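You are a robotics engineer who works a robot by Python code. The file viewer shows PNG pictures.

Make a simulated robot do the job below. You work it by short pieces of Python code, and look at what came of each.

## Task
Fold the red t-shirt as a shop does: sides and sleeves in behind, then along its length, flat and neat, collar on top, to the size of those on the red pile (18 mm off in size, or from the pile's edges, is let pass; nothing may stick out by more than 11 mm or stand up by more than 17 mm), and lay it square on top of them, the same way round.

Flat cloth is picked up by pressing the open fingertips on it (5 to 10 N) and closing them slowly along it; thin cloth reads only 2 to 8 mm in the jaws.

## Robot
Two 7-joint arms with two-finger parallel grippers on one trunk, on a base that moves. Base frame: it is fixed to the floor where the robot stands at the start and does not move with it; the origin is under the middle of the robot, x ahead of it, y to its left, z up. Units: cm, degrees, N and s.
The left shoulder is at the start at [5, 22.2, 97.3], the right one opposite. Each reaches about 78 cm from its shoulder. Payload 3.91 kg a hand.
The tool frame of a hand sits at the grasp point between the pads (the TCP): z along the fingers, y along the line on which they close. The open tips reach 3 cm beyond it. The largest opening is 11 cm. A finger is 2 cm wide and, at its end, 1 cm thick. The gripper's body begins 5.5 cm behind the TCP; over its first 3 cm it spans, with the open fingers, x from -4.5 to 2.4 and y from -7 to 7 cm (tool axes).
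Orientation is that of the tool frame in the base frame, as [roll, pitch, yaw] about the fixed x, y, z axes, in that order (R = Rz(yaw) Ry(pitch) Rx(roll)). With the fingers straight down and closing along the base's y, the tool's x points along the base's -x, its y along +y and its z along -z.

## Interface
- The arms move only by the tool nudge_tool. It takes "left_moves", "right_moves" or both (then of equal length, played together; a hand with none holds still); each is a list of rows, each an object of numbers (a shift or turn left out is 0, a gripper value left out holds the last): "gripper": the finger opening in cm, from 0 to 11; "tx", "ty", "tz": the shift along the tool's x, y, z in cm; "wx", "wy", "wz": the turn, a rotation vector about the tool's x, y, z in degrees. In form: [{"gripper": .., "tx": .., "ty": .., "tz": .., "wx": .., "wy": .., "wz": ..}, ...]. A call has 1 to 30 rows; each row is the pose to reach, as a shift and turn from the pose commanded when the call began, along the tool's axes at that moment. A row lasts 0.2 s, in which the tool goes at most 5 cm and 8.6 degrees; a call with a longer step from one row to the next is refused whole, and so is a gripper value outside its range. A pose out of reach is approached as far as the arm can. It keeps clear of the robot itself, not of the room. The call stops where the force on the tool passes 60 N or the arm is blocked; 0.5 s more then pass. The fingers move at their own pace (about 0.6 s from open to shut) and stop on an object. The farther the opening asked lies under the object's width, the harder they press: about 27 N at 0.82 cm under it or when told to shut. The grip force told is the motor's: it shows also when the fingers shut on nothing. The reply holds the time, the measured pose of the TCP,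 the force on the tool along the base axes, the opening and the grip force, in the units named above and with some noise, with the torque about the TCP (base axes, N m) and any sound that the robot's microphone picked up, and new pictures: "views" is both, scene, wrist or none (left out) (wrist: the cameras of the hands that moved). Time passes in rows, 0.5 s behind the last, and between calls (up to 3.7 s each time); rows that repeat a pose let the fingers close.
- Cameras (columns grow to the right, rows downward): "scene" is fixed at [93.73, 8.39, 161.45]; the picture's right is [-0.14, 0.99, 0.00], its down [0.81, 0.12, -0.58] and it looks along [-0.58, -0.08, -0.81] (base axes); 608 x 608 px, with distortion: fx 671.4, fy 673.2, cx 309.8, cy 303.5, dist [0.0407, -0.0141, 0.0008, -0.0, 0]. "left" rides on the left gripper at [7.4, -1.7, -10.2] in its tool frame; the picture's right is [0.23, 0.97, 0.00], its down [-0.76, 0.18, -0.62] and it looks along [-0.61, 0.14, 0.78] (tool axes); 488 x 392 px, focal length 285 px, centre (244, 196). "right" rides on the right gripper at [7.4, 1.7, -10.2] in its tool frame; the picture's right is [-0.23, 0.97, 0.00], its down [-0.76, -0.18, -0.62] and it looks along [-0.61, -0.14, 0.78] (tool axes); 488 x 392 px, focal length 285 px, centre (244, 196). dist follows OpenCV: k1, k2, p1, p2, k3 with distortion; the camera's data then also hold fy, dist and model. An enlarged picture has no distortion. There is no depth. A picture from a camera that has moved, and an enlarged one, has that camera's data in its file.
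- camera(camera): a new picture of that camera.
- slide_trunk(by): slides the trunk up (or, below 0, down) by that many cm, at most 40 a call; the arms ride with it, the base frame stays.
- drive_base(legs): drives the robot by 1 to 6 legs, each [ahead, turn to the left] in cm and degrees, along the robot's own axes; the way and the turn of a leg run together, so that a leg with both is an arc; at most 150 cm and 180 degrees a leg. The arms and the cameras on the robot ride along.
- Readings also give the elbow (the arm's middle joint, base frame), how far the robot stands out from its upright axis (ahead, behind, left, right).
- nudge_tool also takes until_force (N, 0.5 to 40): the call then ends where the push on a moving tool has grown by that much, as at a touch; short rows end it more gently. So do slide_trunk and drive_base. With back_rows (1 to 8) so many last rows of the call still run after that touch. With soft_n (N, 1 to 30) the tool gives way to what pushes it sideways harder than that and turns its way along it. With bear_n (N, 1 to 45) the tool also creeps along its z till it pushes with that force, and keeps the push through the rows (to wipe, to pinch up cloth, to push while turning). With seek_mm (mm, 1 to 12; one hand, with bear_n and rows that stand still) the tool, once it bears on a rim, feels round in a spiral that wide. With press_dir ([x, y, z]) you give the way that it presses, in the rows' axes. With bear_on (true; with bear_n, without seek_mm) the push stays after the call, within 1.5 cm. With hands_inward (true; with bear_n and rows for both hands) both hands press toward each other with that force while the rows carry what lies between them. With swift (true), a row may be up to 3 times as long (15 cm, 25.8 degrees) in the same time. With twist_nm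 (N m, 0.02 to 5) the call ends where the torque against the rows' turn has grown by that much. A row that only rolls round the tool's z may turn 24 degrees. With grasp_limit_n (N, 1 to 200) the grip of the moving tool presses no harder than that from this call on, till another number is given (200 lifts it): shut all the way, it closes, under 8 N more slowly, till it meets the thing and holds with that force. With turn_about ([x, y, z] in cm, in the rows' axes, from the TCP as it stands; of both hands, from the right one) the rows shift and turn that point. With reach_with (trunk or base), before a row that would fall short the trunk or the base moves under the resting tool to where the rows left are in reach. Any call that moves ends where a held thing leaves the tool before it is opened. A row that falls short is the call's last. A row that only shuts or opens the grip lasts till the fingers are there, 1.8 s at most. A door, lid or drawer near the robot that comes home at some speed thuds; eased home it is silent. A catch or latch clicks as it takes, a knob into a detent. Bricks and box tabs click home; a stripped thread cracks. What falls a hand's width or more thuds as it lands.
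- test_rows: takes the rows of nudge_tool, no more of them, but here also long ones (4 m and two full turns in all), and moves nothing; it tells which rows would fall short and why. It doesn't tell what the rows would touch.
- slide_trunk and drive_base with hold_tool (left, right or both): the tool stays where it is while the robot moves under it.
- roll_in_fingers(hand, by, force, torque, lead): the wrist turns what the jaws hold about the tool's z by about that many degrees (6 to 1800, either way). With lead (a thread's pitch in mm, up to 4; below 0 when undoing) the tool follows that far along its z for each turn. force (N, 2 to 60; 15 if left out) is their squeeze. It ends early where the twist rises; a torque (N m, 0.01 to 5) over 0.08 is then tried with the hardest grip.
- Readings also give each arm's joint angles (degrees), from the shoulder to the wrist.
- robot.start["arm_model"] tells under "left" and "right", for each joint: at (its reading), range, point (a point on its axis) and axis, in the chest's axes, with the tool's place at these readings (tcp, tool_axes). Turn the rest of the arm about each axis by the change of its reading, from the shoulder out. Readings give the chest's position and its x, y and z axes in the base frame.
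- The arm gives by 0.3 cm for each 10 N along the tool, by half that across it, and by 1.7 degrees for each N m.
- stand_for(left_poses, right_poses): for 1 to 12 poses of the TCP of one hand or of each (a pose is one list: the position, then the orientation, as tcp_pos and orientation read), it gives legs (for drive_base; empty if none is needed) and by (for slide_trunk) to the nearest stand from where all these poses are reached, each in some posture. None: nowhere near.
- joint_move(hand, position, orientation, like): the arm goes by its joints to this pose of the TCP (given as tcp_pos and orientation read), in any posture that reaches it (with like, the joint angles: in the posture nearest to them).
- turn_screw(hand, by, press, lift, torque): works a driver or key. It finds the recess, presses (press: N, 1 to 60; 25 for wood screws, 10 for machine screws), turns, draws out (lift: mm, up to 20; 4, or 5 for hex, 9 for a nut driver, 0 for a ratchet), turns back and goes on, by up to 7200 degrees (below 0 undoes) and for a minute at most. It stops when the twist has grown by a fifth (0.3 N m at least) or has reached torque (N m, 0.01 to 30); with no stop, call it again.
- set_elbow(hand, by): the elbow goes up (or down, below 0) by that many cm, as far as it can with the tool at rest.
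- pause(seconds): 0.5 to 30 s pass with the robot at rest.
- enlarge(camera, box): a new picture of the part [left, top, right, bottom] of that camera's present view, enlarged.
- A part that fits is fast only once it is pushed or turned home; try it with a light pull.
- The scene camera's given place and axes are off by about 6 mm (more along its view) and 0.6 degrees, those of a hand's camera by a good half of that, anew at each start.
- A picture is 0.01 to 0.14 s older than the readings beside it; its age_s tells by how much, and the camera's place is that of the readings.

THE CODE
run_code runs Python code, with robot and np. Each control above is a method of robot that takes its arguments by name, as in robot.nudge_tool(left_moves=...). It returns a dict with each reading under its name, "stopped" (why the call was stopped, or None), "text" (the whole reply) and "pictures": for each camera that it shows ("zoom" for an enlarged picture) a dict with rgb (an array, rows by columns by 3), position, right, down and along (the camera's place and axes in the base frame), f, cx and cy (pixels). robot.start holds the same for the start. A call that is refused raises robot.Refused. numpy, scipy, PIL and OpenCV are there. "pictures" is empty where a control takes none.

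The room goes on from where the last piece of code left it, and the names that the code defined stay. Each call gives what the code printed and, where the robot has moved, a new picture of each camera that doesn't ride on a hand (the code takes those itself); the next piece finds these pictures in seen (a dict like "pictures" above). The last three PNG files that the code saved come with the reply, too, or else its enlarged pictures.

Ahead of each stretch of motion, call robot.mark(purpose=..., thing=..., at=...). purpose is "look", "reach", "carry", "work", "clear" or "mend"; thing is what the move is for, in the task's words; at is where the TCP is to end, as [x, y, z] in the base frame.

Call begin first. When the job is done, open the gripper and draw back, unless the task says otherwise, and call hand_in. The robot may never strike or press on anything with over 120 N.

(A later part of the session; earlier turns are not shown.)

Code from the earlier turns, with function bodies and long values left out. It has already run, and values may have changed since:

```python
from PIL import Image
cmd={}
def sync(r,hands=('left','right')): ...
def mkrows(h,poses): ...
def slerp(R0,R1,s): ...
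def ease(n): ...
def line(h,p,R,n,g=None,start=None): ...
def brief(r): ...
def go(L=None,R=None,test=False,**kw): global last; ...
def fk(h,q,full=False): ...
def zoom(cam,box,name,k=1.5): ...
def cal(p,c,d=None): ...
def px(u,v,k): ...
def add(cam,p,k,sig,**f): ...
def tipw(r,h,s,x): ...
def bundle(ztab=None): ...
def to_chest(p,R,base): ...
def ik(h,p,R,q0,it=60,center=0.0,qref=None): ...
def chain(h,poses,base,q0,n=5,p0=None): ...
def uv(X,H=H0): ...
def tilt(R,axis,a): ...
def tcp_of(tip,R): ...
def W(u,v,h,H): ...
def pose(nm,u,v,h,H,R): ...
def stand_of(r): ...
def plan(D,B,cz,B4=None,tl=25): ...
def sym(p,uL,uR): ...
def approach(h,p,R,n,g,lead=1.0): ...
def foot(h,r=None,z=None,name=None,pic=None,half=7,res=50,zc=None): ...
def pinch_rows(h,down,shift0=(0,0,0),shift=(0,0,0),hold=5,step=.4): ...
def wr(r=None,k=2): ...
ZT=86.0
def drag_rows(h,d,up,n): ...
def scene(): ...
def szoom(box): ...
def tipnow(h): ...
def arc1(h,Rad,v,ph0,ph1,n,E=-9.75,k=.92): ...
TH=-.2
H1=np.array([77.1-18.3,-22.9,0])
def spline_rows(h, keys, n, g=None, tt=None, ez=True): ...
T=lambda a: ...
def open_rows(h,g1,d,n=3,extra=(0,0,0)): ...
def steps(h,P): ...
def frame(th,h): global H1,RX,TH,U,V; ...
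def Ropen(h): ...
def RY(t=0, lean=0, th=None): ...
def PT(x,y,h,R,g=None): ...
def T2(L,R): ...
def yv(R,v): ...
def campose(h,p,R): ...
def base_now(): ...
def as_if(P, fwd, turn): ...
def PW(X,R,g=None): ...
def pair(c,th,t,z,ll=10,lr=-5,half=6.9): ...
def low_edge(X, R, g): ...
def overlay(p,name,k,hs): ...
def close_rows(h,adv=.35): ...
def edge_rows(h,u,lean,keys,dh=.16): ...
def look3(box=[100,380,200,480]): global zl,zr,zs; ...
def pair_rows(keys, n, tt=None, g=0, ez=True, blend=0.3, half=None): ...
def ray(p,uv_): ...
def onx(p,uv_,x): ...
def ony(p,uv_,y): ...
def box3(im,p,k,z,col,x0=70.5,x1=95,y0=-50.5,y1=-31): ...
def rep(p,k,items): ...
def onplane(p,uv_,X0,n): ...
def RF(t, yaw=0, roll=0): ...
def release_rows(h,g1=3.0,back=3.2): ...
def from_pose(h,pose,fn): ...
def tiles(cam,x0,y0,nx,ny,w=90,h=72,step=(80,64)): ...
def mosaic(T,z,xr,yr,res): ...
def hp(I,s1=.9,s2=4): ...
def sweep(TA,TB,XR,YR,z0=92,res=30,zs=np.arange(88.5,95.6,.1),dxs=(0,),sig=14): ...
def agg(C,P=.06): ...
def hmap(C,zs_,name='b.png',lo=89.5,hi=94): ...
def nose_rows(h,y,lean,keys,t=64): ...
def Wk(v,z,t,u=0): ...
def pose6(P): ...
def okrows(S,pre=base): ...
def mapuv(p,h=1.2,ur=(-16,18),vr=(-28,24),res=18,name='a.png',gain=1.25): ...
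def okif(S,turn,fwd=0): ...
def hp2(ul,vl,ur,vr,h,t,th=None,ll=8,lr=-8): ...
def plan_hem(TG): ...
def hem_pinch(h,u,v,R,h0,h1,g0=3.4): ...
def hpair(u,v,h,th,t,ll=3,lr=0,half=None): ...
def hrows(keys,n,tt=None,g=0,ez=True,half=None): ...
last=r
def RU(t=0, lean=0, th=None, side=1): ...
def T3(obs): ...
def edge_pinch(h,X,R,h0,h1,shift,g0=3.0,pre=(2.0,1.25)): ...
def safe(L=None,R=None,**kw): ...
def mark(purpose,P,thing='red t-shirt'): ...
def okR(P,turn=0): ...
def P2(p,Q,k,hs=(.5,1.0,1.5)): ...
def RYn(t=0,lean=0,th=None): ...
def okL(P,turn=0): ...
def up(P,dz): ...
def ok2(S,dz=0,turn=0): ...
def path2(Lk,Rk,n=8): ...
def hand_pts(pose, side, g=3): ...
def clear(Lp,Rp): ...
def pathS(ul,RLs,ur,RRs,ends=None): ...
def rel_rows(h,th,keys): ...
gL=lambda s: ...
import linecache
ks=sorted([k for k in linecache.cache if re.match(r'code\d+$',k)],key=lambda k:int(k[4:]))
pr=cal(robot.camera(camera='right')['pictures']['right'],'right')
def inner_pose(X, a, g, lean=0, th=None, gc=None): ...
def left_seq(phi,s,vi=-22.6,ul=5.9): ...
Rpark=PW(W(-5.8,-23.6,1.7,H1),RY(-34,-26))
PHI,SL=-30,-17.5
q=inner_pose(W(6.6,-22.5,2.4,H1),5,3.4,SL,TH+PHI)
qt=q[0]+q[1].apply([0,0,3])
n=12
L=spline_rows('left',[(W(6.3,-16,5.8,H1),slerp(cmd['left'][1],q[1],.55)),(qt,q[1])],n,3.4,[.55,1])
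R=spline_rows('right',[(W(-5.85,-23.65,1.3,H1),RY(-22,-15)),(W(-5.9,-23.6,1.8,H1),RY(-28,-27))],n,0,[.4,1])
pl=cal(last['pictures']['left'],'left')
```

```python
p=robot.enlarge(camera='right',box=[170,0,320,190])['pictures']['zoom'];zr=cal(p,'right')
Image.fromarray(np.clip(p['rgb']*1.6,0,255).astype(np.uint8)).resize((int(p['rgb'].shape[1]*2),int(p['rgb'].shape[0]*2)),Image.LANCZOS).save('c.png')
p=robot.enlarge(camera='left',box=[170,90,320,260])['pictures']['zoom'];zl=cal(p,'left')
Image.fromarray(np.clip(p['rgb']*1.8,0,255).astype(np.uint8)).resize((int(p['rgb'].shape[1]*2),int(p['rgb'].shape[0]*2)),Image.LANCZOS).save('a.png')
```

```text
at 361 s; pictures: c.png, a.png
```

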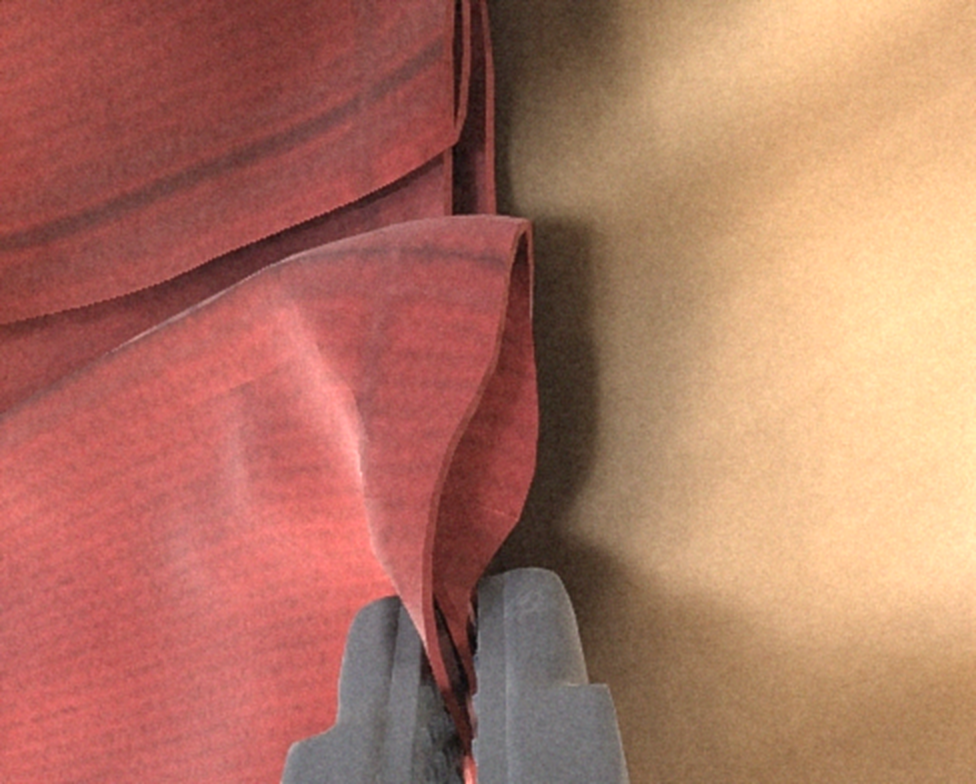

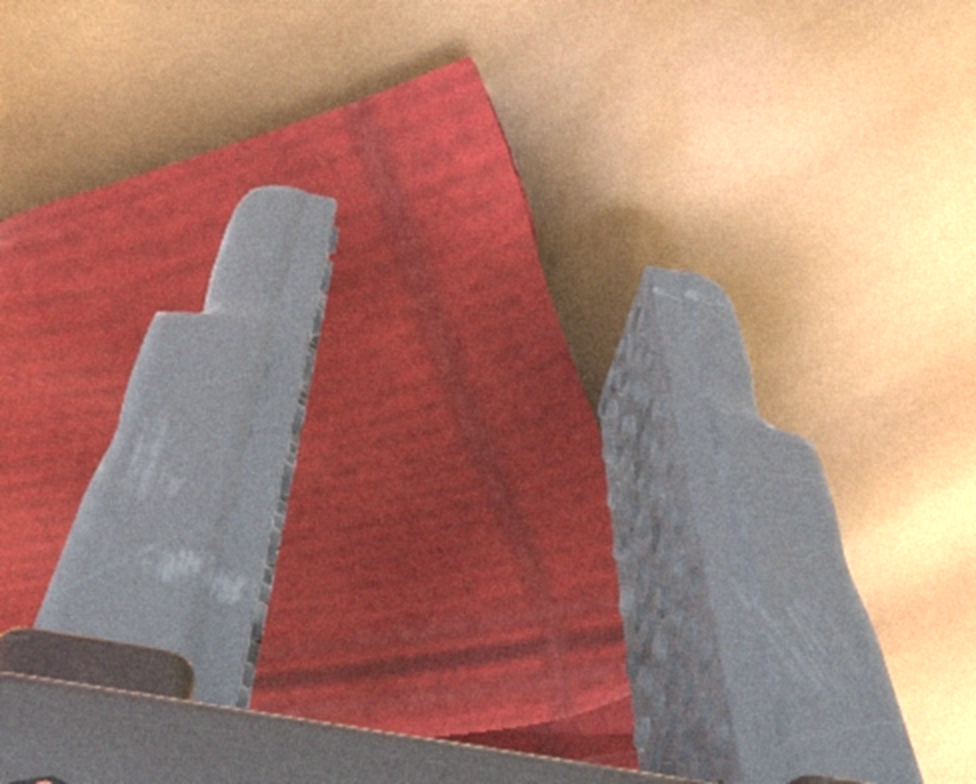

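```python
sync(last)
dz=np.sin(np.radians(-SL))*.85;ul,vi=6.5,-22.55
L=[inner_pose(W(ul,vi,hh+dz,H1),a,g,SL,TH+PHI) for hh,a,g in ((1.5,5,4.0),(.85,5,4.0),(.42,5.2,4.0),(.40,5.4,4.0),(.40,6,3.6),(.40,6.7,3.2),(.40,7.6,2.8),(.40,8.8,2.4),(.40,10.2,2.0),(.40,11.5,1.6),(.40,12,1.2))]
L+=[inner_pose(W(ul,vi,.42+dz,H1),12,.8,SL,TH+PHI,0),inner_pose(W(ul,vi,.46+dz,H1),12,.65,SL,TH+PHI,0)]
Rnow=(cmd['right'][0],cmd['right'][1]);print(min(clear(a,Rnow) for a in L))
mark('reach',L);r=safe(L,None,views='wrist')
if r:
    p=robot.enlarge(camera='left',box=[170,90,320,240])['pictures']['zoom'];zl=cal(p,'left')
    Image.fromarray(np.clip(p['rgb']*1.8,0,255).astype(np.uint8)).resize((int(p['rgb'].shape[1]*2),int(p['rgb'].shape[0]*2)),Image.LANCZOS).save('a.png')
    p=robot.enlarge(camera='right',box=[170,0,320,190])['pictures']['zoom'];zr=cal(p,'right')
    Image.fromarray(np.clip(p['rgb']*1.6,0,255).astype(np.uint8)).resize((int(p['rgb'].shape[1]*2),int(p['rgb'].shape[0]*2)),Image.LANCZOS).save('c.png')
```

```text
2.6
t 364.3 stopped None
left [63.65, -44.52, 89.42] [-167.7, -17.5, -51.6] F [-0.9, 2.1, 0.6] gap 0.41 gf 8.4 J [71.2, -23.3, -88.6, 42.7, 50.8, -78.3, -135.8] el [55.4, -14.1, 111.1]
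right [51.19, -42.62, 90.0] [-149.2, -23.7, -31.3] F [1.4, -0.5, -0.1] gap 0.5 gf 3.8 J [48.8, 72.9, -78.0, 127.4, -124.8, 38.1, 62.3] el [16.3, -61.0, 112.9]
base [24.24, -9.73, -23.9] chest [24.35, -9.85, 119.61] [-43.8, 4.4] out [55.0, 29.0, 29.0, 56.0]
at 365 s; pictures: scene, a.png, c.png
```

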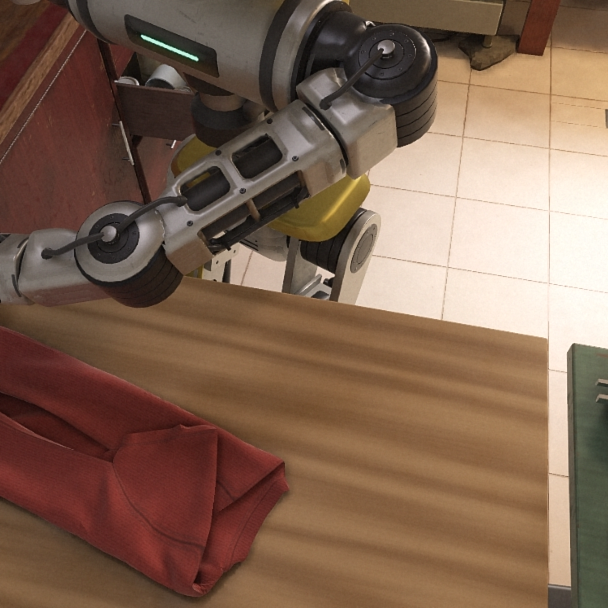

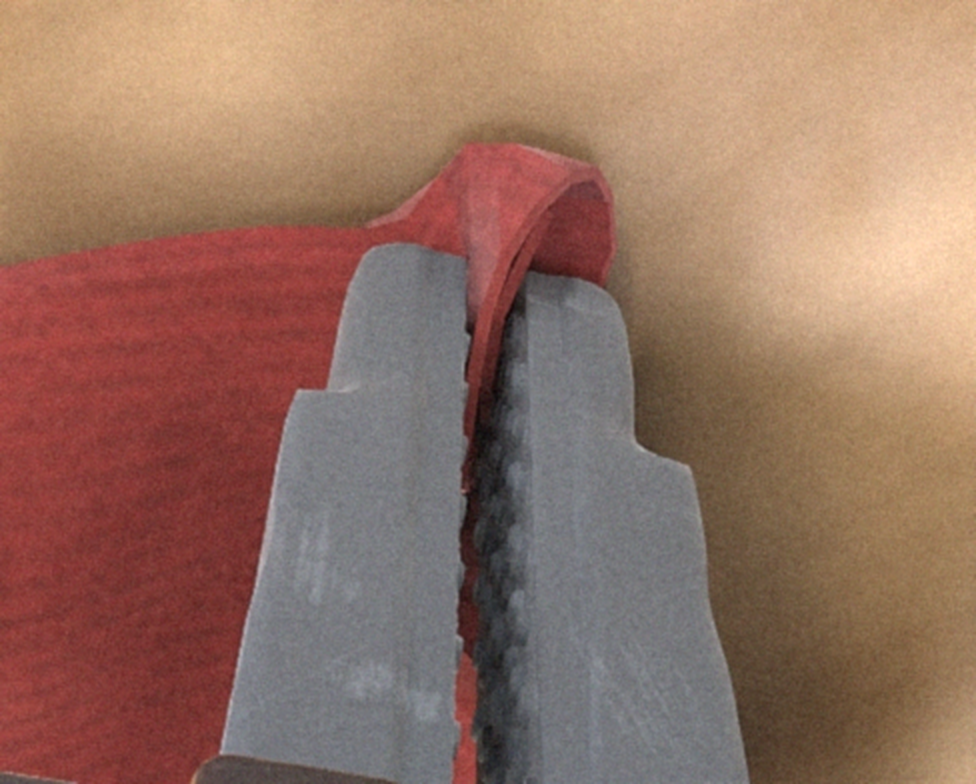

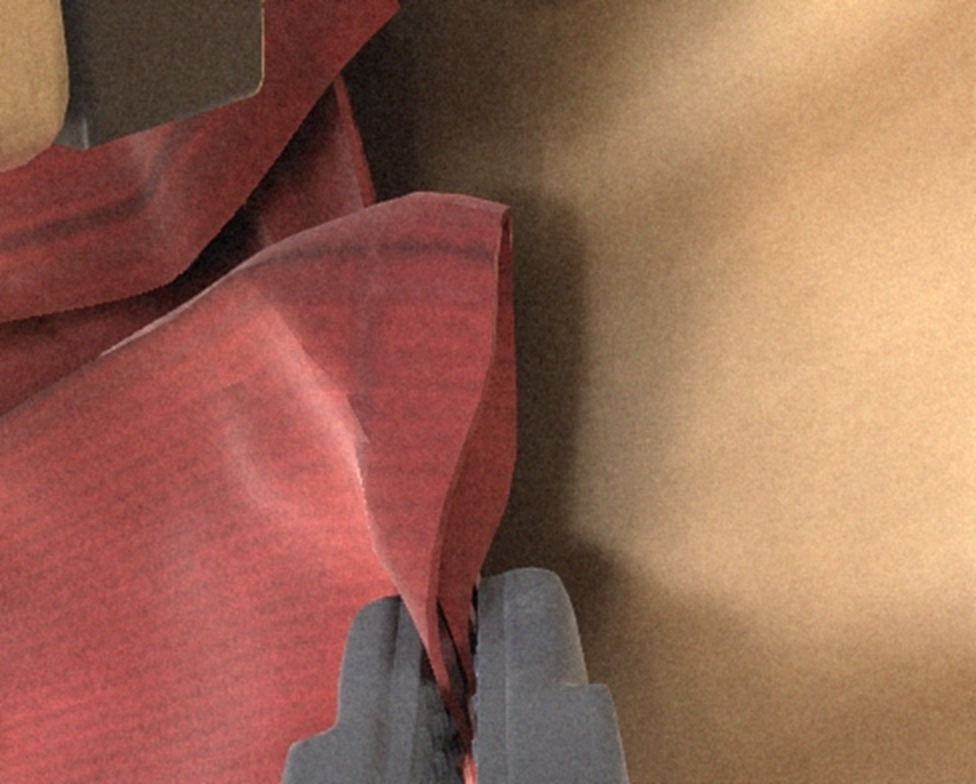

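```python
sync(last)
for h in ('left','right'): print(h,uv(tipnow(h),H1),tipnow(h)[2]-ZT)
n=8
L=spline_rows('left',[(W(6.4,-22.6,2.2,H1),RY(6,-14,TH-18)),(W(6.5,-22.3,4.2,H1),RY(14,-8,TH-6))],n,0,[.5,1])
R=spline_rows('right',[(W(-5.9,-23.4,2.8,H1),RY(-20,-23)),(W(-5.9,-23.1,4.2,H1),RY(-10,-17))],n,0,[.5,1])
print(min(clear(a,b) for a,b in zip(L,R)),steps('left',L),steps('right',R))
mark('work',L,'red t-shirt (fold it along its length)');r=safe(L,R,views='wrist')
def wz(k=1.5):
    global pl,pr
    pl=cal(robot.camera(camera='left')['pictures']['left'],'left');pr=cal(robot.camera(camera='right')['pictures']['right'],'right')
    for n_,p in (('left',pl),('right',pr)): Image.fromarray(np.clip(p['rgb']*k,0,255).astype(np.uint8)).resize((976,784),Image.LANCZOS).save(n_+'.png')
wz()
```

```text
left [  6.30311268 -22.74662772] 0.6245252220226547
right [ -5.85764423 -23.6203252 ] 1.640447659605357
2.5 (0.62, 6.19) (0.54, 3.35)
t 366.6 stopped None
left [64.98, -43.78, 93.08] [166.2, -7.7, -22.6] F [1.4, 2.1, -2.8] gap 0.41 gf 8.2 J [69.9, -13.1, -72.0, 50.2, 60.8, -78.0, -120.6] el [59.2, -10.3, 110.5]
right [52.0, -41.55, 93.08] [-169.5, -16.6, -21.2] F [-1.1, 0.2, -0.3] gap 0.5 gf 3.2 J [62.3, 60.6, -78.4, 128.1, -118.7, 71.5, 64.2] el [23.3, -61.0, 112.5]
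base [24.24, -9.73, -23.9] chest [24.36, -9.85, 119.7] [-43.8, 4.4] out [59.0, 29.0, 29.0, 53.0]
at 367 s; pictures: scene, left.png, right.png
```

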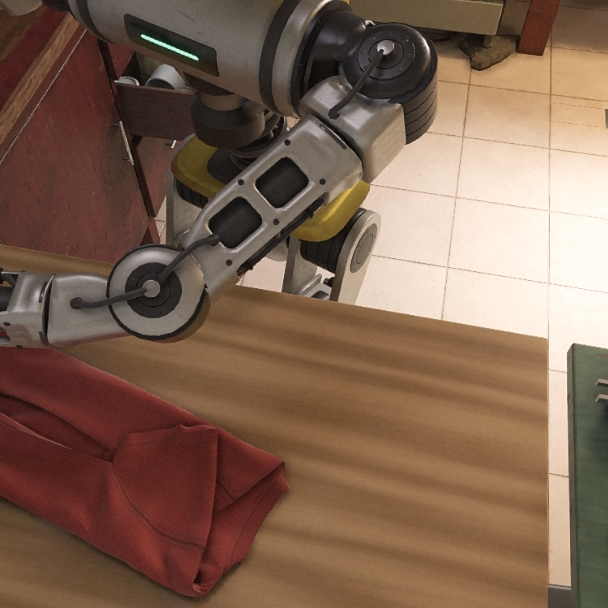

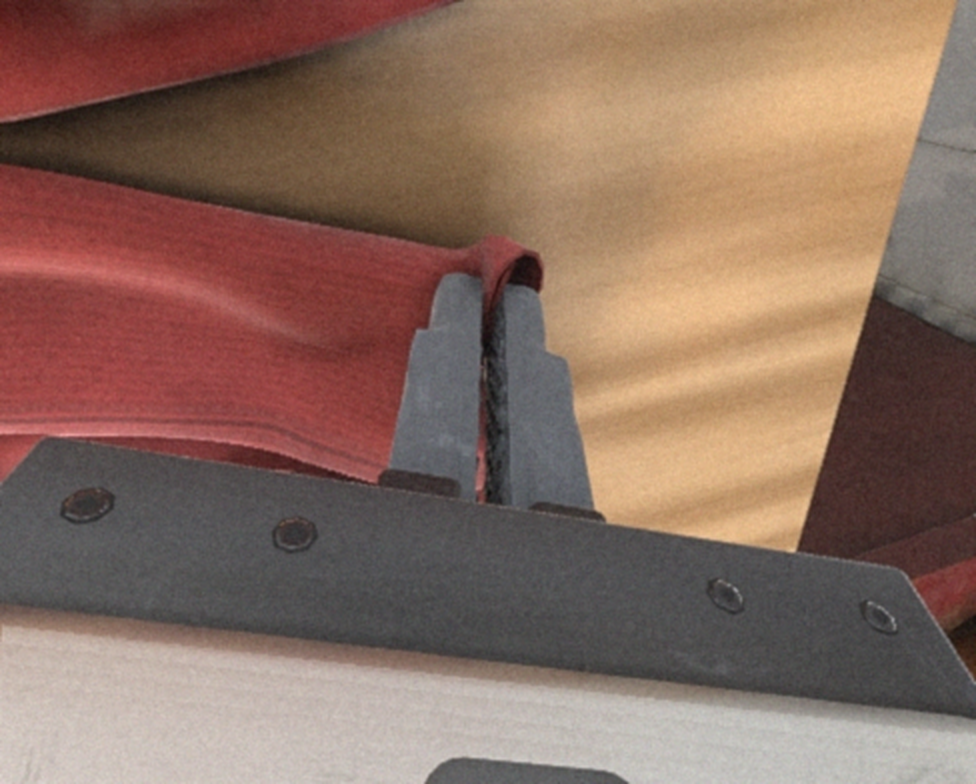

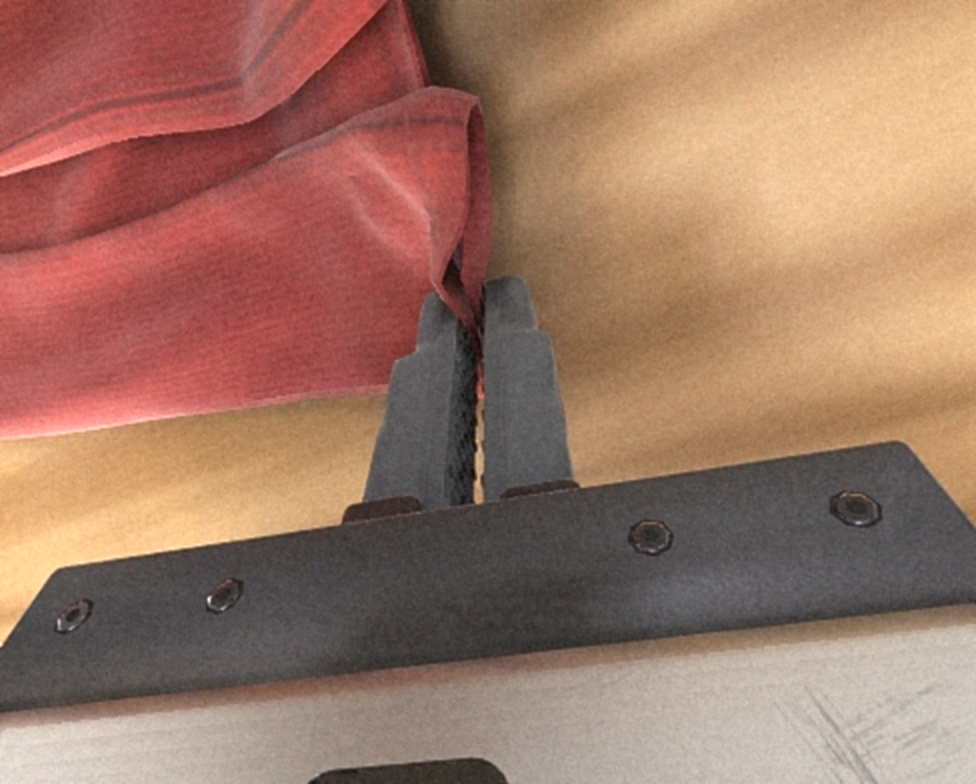

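```python
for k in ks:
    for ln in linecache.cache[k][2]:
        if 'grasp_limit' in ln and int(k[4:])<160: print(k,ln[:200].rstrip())
p=robot.enlarge(camera='right',box=[140,0,300,200])['pictures']['zoom'];zr=cal(p,'right')
Image.fromarray(np.clip(p['rgb']*1.6,0,255).astype(np.uint8)).resize((int(p['rgb'].shape[1]*2),int(p['rgb'].shape[0]*2)),Image.LANCZOS).save('c.png')
print('body hem centre',P2(pr,[(430,85),(405,5)],2,(.5,1.5,2.5,3.5)))
print('near fold',P2(pr,[(385,395),(200,410),(10,437)],2,(.8,1.5,2.5,3.5)))
print('far fold',P2(pl,[(460,250),(300,222),(10,168)],2,(.8,1.5,2.5,3.5)))
zs=cal(zoom('scene',[0,320,300,608],'b.png',1.3),'scene');mapuv(zs,1.0,(-14,14),(-16,28),22,'a.png')
```

```text
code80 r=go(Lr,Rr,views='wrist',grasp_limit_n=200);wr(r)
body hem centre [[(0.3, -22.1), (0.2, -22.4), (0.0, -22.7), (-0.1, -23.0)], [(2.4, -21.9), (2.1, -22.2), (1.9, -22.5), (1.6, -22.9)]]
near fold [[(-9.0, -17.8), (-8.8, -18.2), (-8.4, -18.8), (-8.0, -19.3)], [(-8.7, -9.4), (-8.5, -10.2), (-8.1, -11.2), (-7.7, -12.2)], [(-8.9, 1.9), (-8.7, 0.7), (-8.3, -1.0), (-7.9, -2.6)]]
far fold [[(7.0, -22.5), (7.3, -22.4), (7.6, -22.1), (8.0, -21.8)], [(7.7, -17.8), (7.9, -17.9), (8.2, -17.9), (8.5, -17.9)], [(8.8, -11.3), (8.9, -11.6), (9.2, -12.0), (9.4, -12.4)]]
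at 367 s; pictures: c.png, b.png, a.png
```

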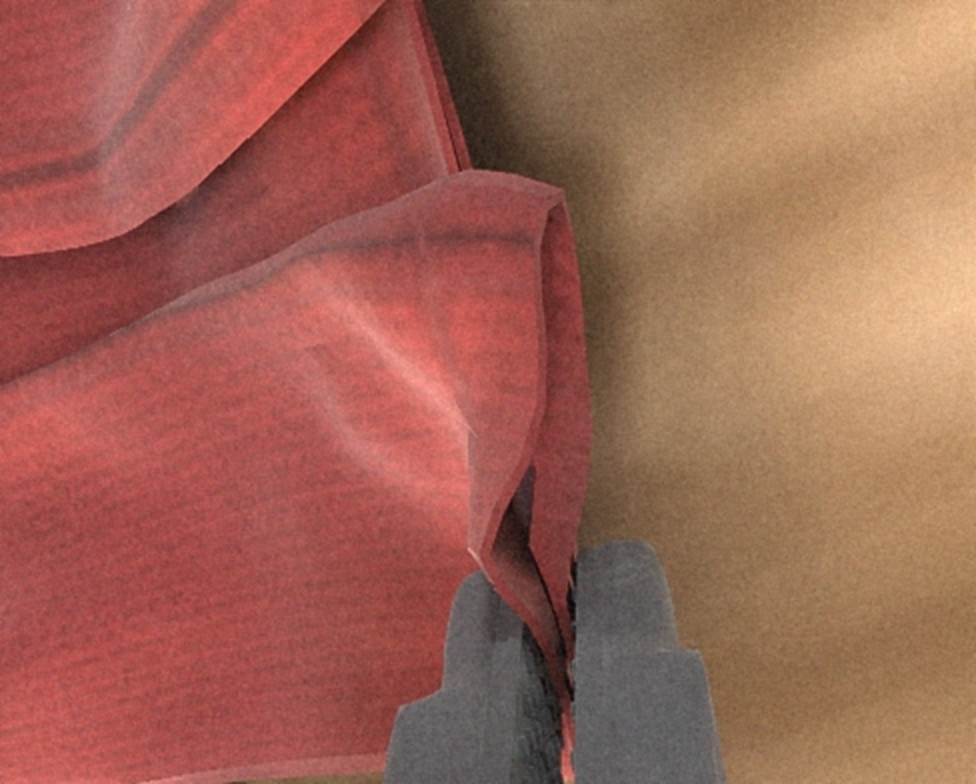

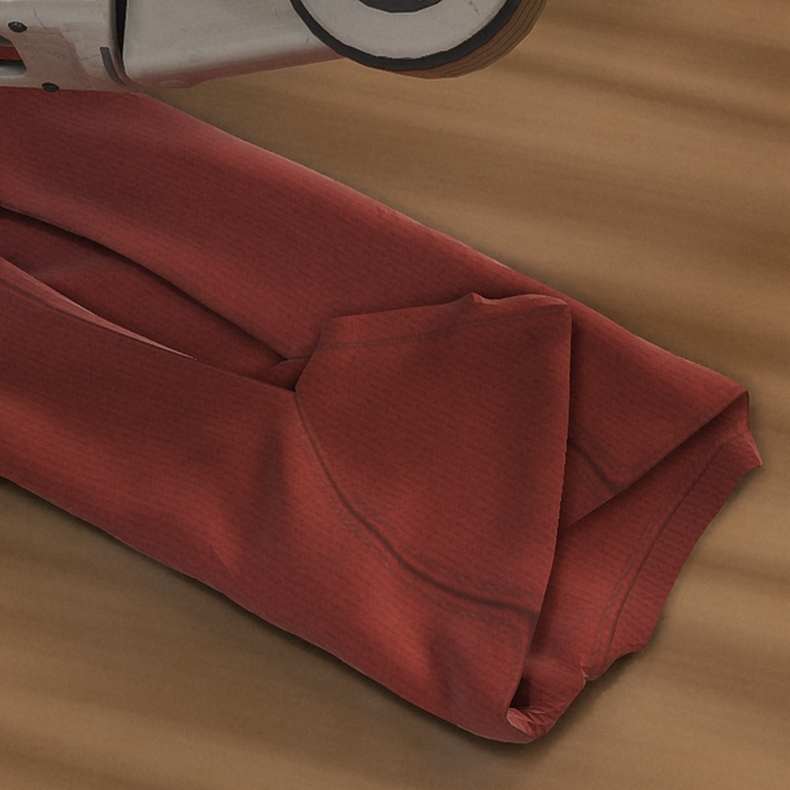

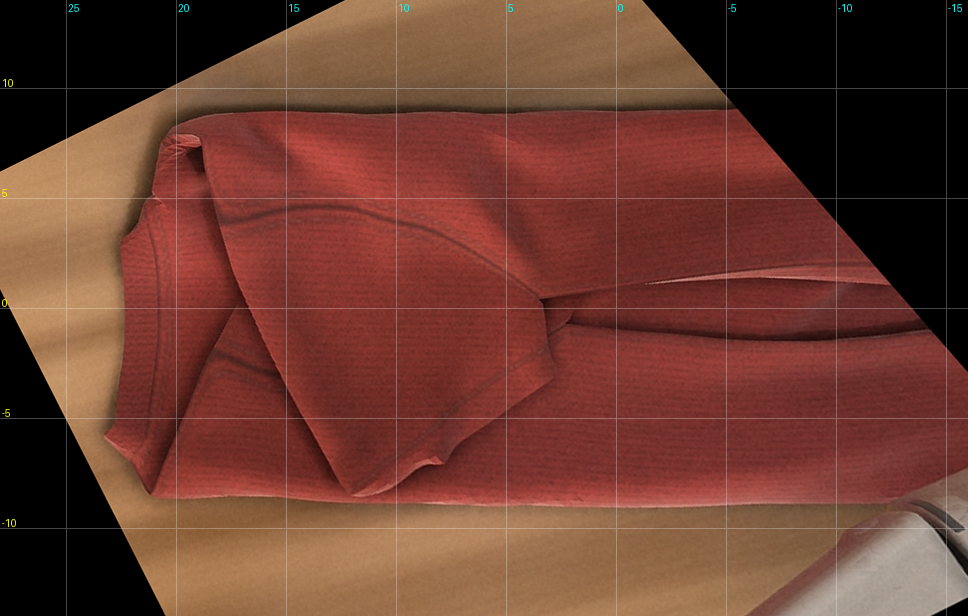

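```python
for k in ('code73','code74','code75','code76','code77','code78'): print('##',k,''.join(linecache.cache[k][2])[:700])
sync(last)
for vn in (-4,-2,0,2,4):
    row=[]
    for ll,lr,a in ((17,-9,46),(8,-18,46),(0,-24,46),(8,-18,35)):
        Lq=[PW(W(5,5,8,H1),RY(0,ll))]+edge_rows('left',4.9,ll,[(vn-.8,a,5.6),(vn+2.5,a,2.9)],.1);Rq=[PW(W(-5,5,8,H1),RY(-15,lr))]+edge_rows('right',-5.2,lr,[(vn-.8,a,5.6),(vn+2.5,a,2.9)],.1)
        row.append((ok2(list(zip(Lq,Rq)))[:14],clear(Lq[1],Rq[1])))
    print(vn,row)
```

```text
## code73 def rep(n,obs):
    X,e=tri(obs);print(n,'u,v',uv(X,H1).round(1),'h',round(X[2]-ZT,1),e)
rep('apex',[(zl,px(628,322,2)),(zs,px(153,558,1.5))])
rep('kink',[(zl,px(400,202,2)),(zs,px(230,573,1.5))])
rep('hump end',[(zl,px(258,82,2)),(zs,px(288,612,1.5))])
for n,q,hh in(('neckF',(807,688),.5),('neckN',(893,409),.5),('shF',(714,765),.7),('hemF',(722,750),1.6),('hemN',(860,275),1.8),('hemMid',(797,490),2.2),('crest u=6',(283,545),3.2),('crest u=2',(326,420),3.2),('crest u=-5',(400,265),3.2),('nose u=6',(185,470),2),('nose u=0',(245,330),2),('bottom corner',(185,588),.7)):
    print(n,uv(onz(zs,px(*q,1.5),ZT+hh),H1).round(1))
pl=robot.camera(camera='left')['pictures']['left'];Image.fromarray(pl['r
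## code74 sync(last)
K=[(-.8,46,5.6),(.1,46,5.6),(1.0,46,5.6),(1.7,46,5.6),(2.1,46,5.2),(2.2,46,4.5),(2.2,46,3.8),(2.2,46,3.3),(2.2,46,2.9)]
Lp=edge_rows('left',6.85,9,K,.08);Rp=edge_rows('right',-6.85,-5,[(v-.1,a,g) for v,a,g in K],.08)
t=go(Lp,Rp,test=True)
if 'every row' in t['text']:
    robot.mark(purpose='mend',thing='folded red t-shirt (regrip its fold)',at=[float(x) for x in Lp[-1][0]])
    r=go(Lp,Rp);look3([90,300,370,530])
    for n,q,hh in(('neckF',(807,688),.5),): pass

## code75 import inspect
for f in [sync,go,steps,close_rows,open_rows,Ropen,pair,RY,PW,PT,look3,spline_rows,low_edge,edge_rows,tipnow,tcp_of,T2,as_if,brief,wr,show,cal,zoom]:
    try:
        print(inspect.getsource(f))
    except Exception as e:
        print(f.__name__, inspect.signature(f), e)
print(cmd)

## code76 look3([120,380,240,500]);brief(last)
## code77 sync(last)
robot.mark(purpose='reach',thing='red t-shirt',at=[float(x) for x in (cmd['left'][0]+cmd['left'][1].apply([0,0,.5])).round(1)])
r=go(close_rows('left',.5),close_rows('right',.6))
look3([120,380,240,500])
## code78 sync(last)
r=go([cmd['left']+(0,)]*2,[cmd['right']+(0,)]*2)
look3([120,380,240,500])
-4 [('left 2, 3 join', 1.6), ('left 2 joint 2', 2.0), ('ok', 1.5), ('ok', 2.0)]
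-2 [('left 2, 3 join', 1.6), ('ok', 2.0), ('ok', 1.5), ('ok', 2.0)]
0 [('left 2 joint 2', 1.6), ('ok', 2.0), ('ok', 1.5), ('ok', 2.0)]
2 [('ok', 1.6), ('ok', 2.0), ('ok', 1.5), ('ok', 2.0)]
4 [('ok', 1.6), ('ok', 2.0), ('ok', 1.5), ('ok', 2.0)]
at 367 s; pictures: scene
```

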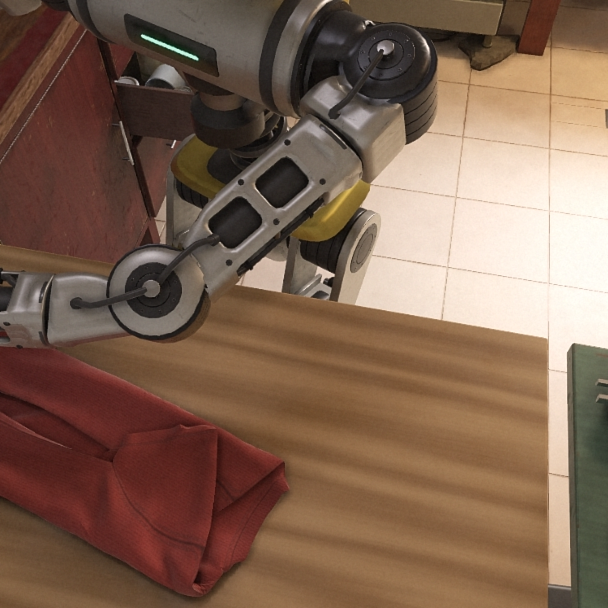

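```python
sync(last)
KF=((-17.5,8.6),(-10,13.8),(0,15.3),(9,10.8),(15.5,5.8),(19.6,3.2))
tt=[.15,.34,.55,.74,.89,1]
OL=((13,-5,-3),(10,-1,0),(9,2,0),(12,2,0),(17,1,0),(20,0,0));OR=((-8,-16),(-6,-15),(-6,-15),(-9,-17),(-15,-19),(-19,-20))
def foldrows(n):
    L=spline_rows('left',[(W(6.45,v+d,hh,H1),RY(t,l,TH+y)) for (v,hh),d,(t,l,y) in zip(KF,(.35,.2,0,-.2,-.35,-.4),OL)],n,0,tt)
    R=spline_rows('right',[(W(-5.9,v-d,hh+.1,H1),RY(t,l)) for (v,hh),d,(t,l) in zip(KF,(.35,.2,0,-.2,-.35,-.4),OR)],n,0,tt)
    return L,R
L,R=foldrows(24)
print([clear(a,b) for a,b in zip(L,R)][::2],steps('left',L),steps('right',R));T2(L,R)
print([uv(p+Rr.apply([0,0,3]),H1)[1].round(1) for p,Rr,g in R])
```

```text
[2.4, 2.0, 1.5, 1.0, 1.4, 1.7, 2.0, 2.2, 2.5, 3.1, 3.3, 3.6] (2.85, 1.61) (2.85, 2.0)
    every row is in reach
[-22.3, -21.4, -20.3, -19.1, -17.6, -16.0, -14.2, -12.3, -10.1, -7.7, -5.1, -2.5, 0.2, 2.8, 5.3, 7.7, 10.0, 12.0, 13.9, 15.6, 17.0, 18.2, 19.2, 20.0]
at 367 s; pictures: scene
```

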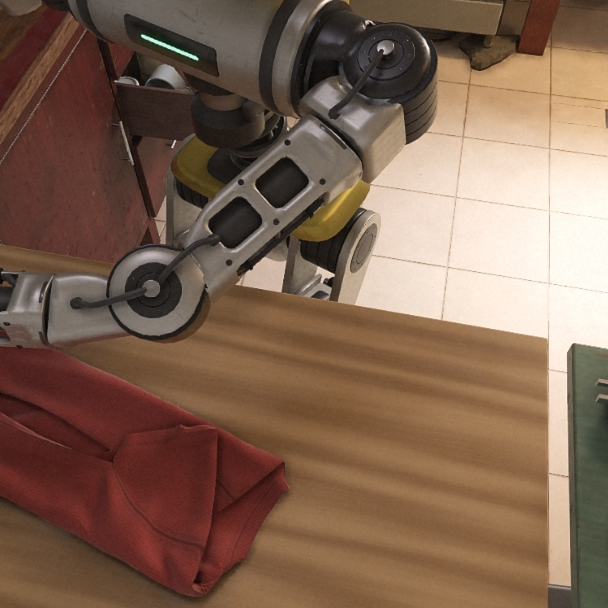

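```python
OL=((14,-3,-3),(12,3,0),(11,5,0),(13,4,0),(17,1,0),(20,0,0));OR=((-9,-17),(-8,-17),(-8,-17),(-10,-18),(-15,-19),(-19,-20))
L,R=foldrows(24);print(min(clear(a,b) for a,b in zip(L,R)))
Lf,Rf=L,R
mark('work',Lf,'red t-shirt (fold it along its length)');r=safe(Lf[:15],Rf[:15],views='wrist');wz(1.3)
zs=cal(zoom('scene',[0,260,320,608],'b.png',1.5),'scene')
```

```text
2.3
t 370.1 stopped None
left [73.79, -17.89, 102.23] [168.1, 4.7, -19.3] F [1.0, 2.6, -2.3] gap 0.41 gf 8.4 J [73.0, 32.1, -62.7, 87.6, 85.1, -99.7, -122.8] el [66.8, 11.3, 112.9]
right [60.82, -14.42, 102.14] [-171.1, -17.4, -20.9] F [-0.4, -1.3, 0.4] gap 0.5 gf 3.5 J [79.4, 0.8, -80.6, 105.8, -116.5, 95.4, 96.3] el [47.5, -42.6, 114.5]
base [24.24, -9.73, -23.9] chest [24.35, -9.88, 119.66] [-43.8, 4.4] out [59.0, 29.0, 44.0, 29.0]
at 370 s; pictures: scene, left.png, right.png, b.png
```

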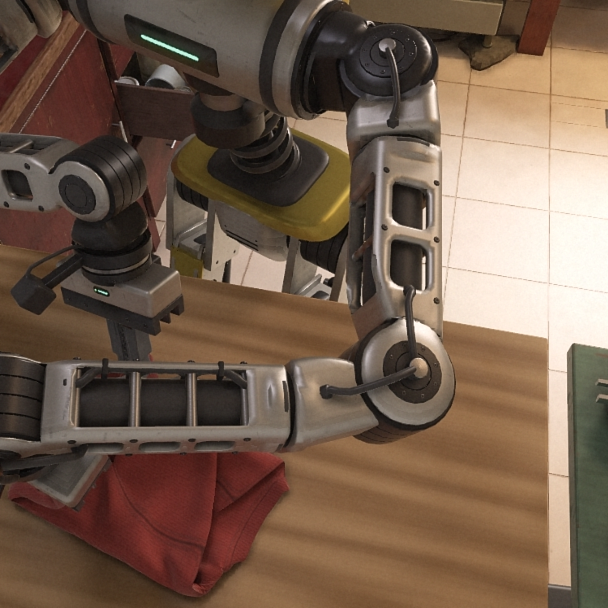

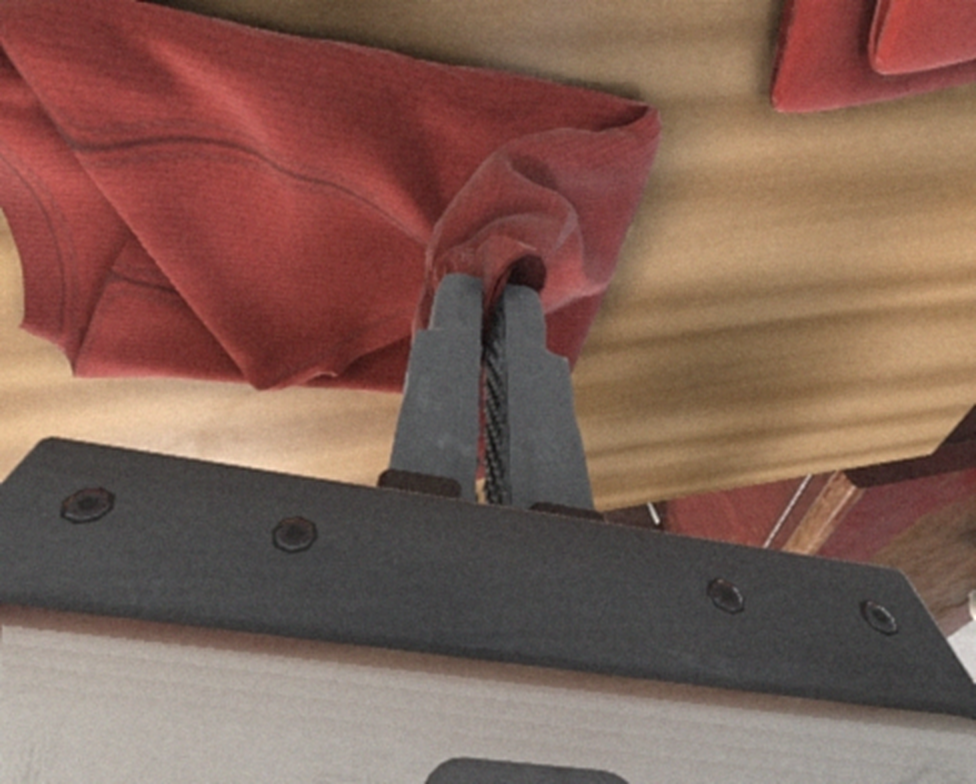

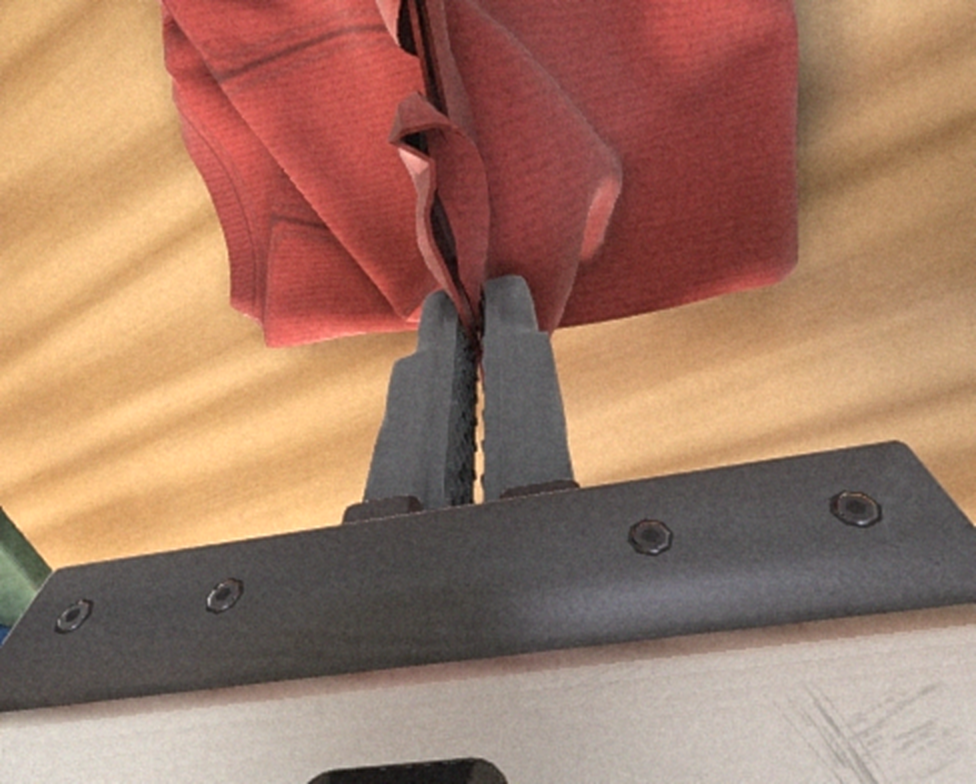

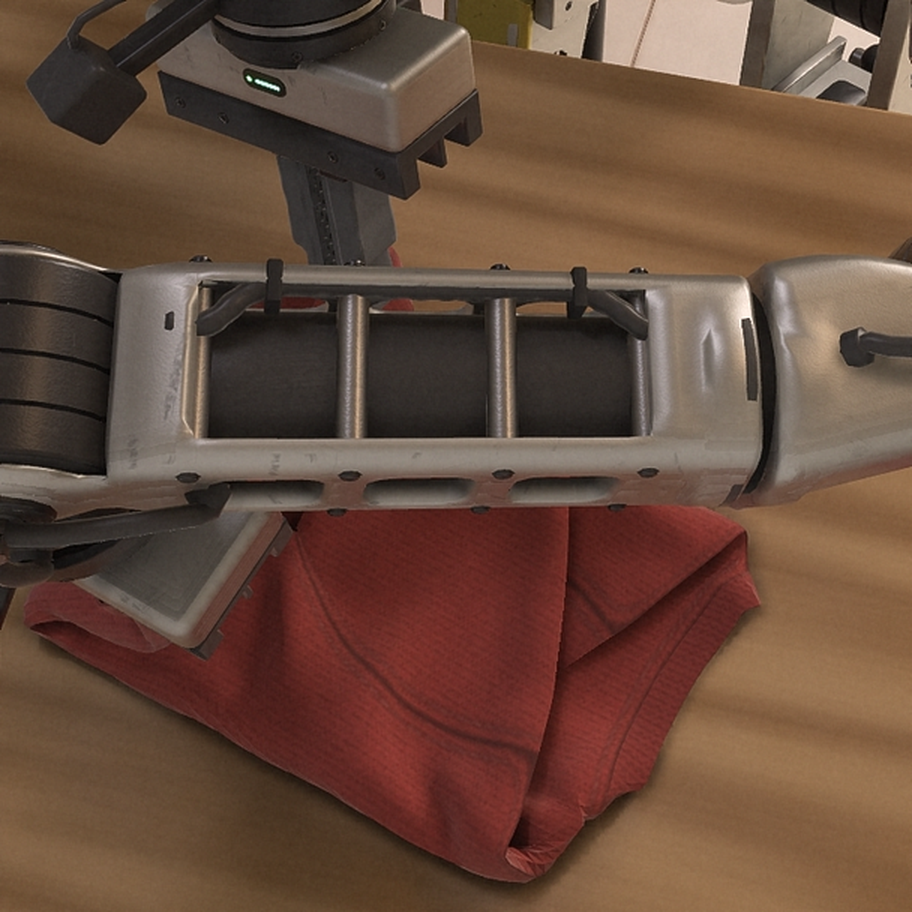

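```python
r=safe(Lf[15:],Rf[15:],views='wrist');wz(1.3)
zs=cal(zoom('scene',[0,290,320,608],'b.png',1.5),'scene')
```

```text
t 372.6 stopped None
left [78.15, -3.93, 91.99] [160.0, 0.1, -18.0] F [-0.3, 0.6, -1.8] gap 0.41 gf 9.1 J [53.3, 55.9, -57.1, 91.1, 87.1, -80.3, -146.4] el [61.31, 24.1, 109.7]
right [65.22, -0.91, 91.91] [-160.0, -19.2, -25.0] F [-1.6, -0.8, 0.2] gap 0.5 gf 3.5 J [67.4, -19.3, -92.5, 79.0, -134.1, 74.4, 99.4] el [47.8, -31.71, 109.0]
base [24.24, -9.73, -23.9] chest [24.36, -9.84, 119.66] [-43.8, 4.4] out [56.0, 29.0, 53.0, 29.0]
at 374 s; pictures: scene, left.png, right.png, b.png
```

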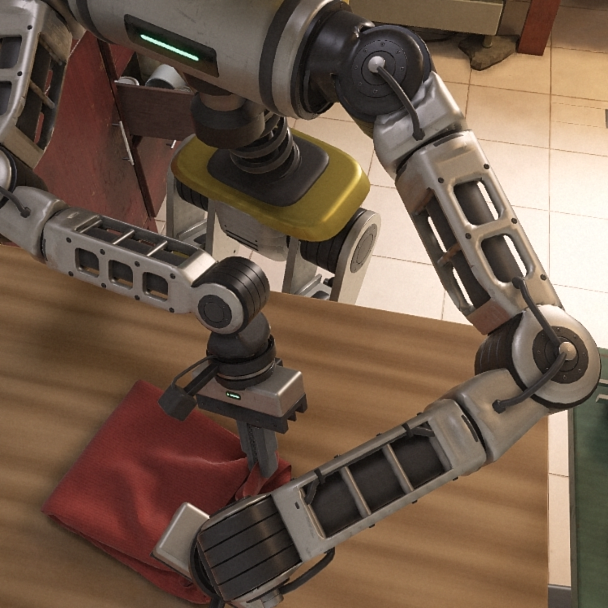

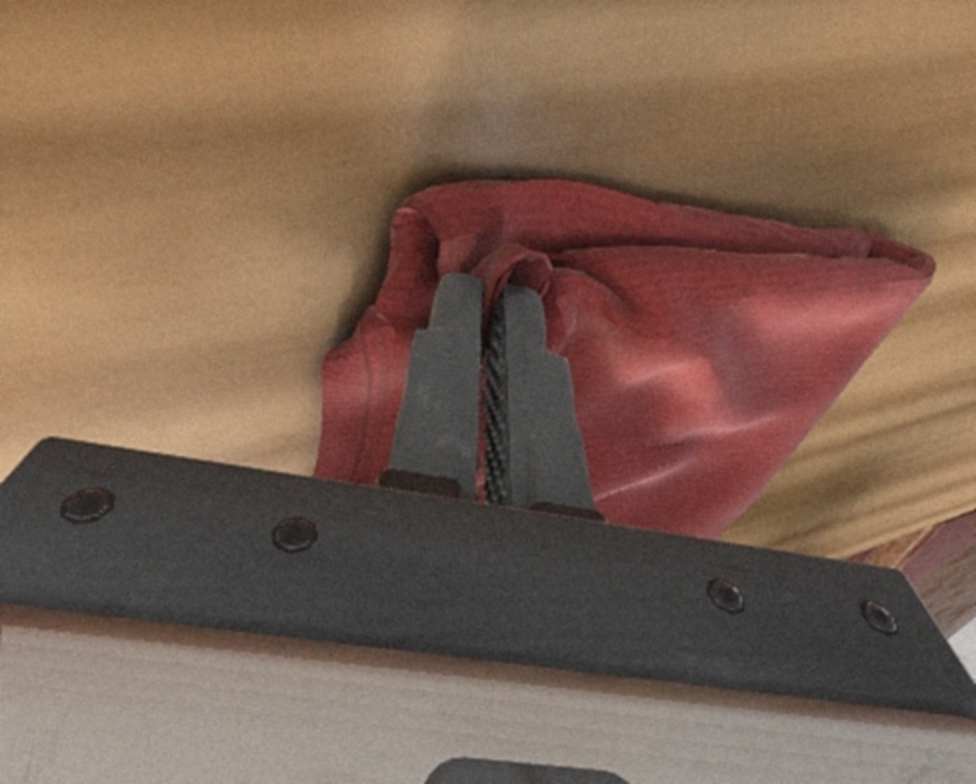

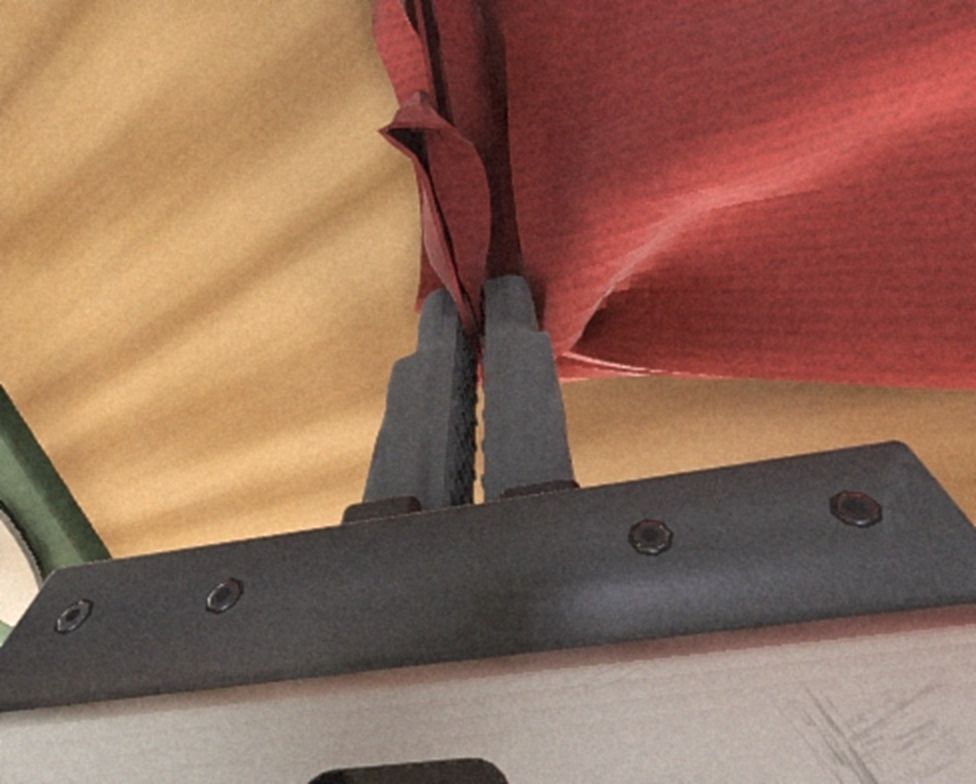

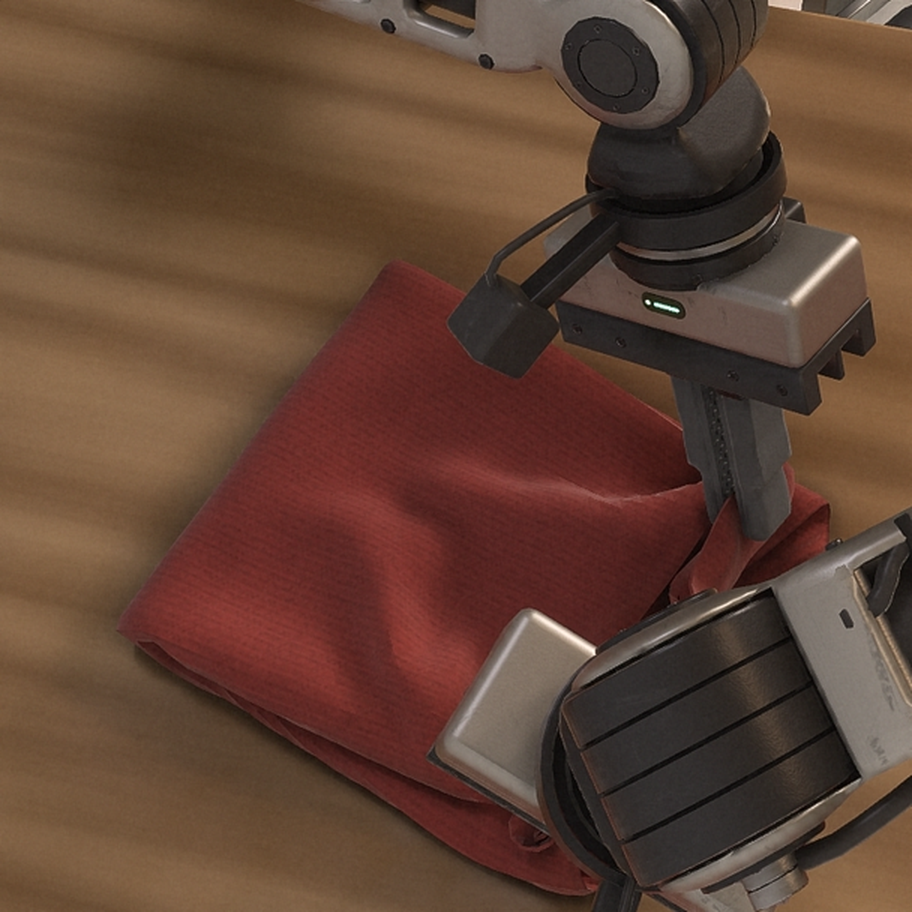

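```python
mapuv(zs,1.6,(-14,14),(-6,28),28,'a.png')
ims=[mapuv(q,1.6,(-14,14),(-6,28),20,None) for q in (pl,pr)]
I=Image.new('RGB',(sum(i.size[0] for i in ims),ims[0].size[1]));x=0
for i in ims:I.paste(i,(x,0));x+=i.size[0]
I.save('c.png')
print('far nose corner',T3([(zs,px(120,630,1.5)),(pl,px(934,265,2))]))
p=robot.enlarge(camera='left',box=[150,70,370,250])['pictures']['zoom'];zl=cal(p,'left')
Image.fromarray(np.clip(p['rgb']*1.6,0,255).astype(np.uint8)).resize((int(p['rgb'].shape[1]*2),int(p['rgb'].shape[0]*2)),Image.LANCZOS).save('b.png')
```

```text
far nose corner (array([8.37, 0.71, 2.59]), [0.19, 0.19])
at 378 s; pictures: a.png, c.png, b.png
```

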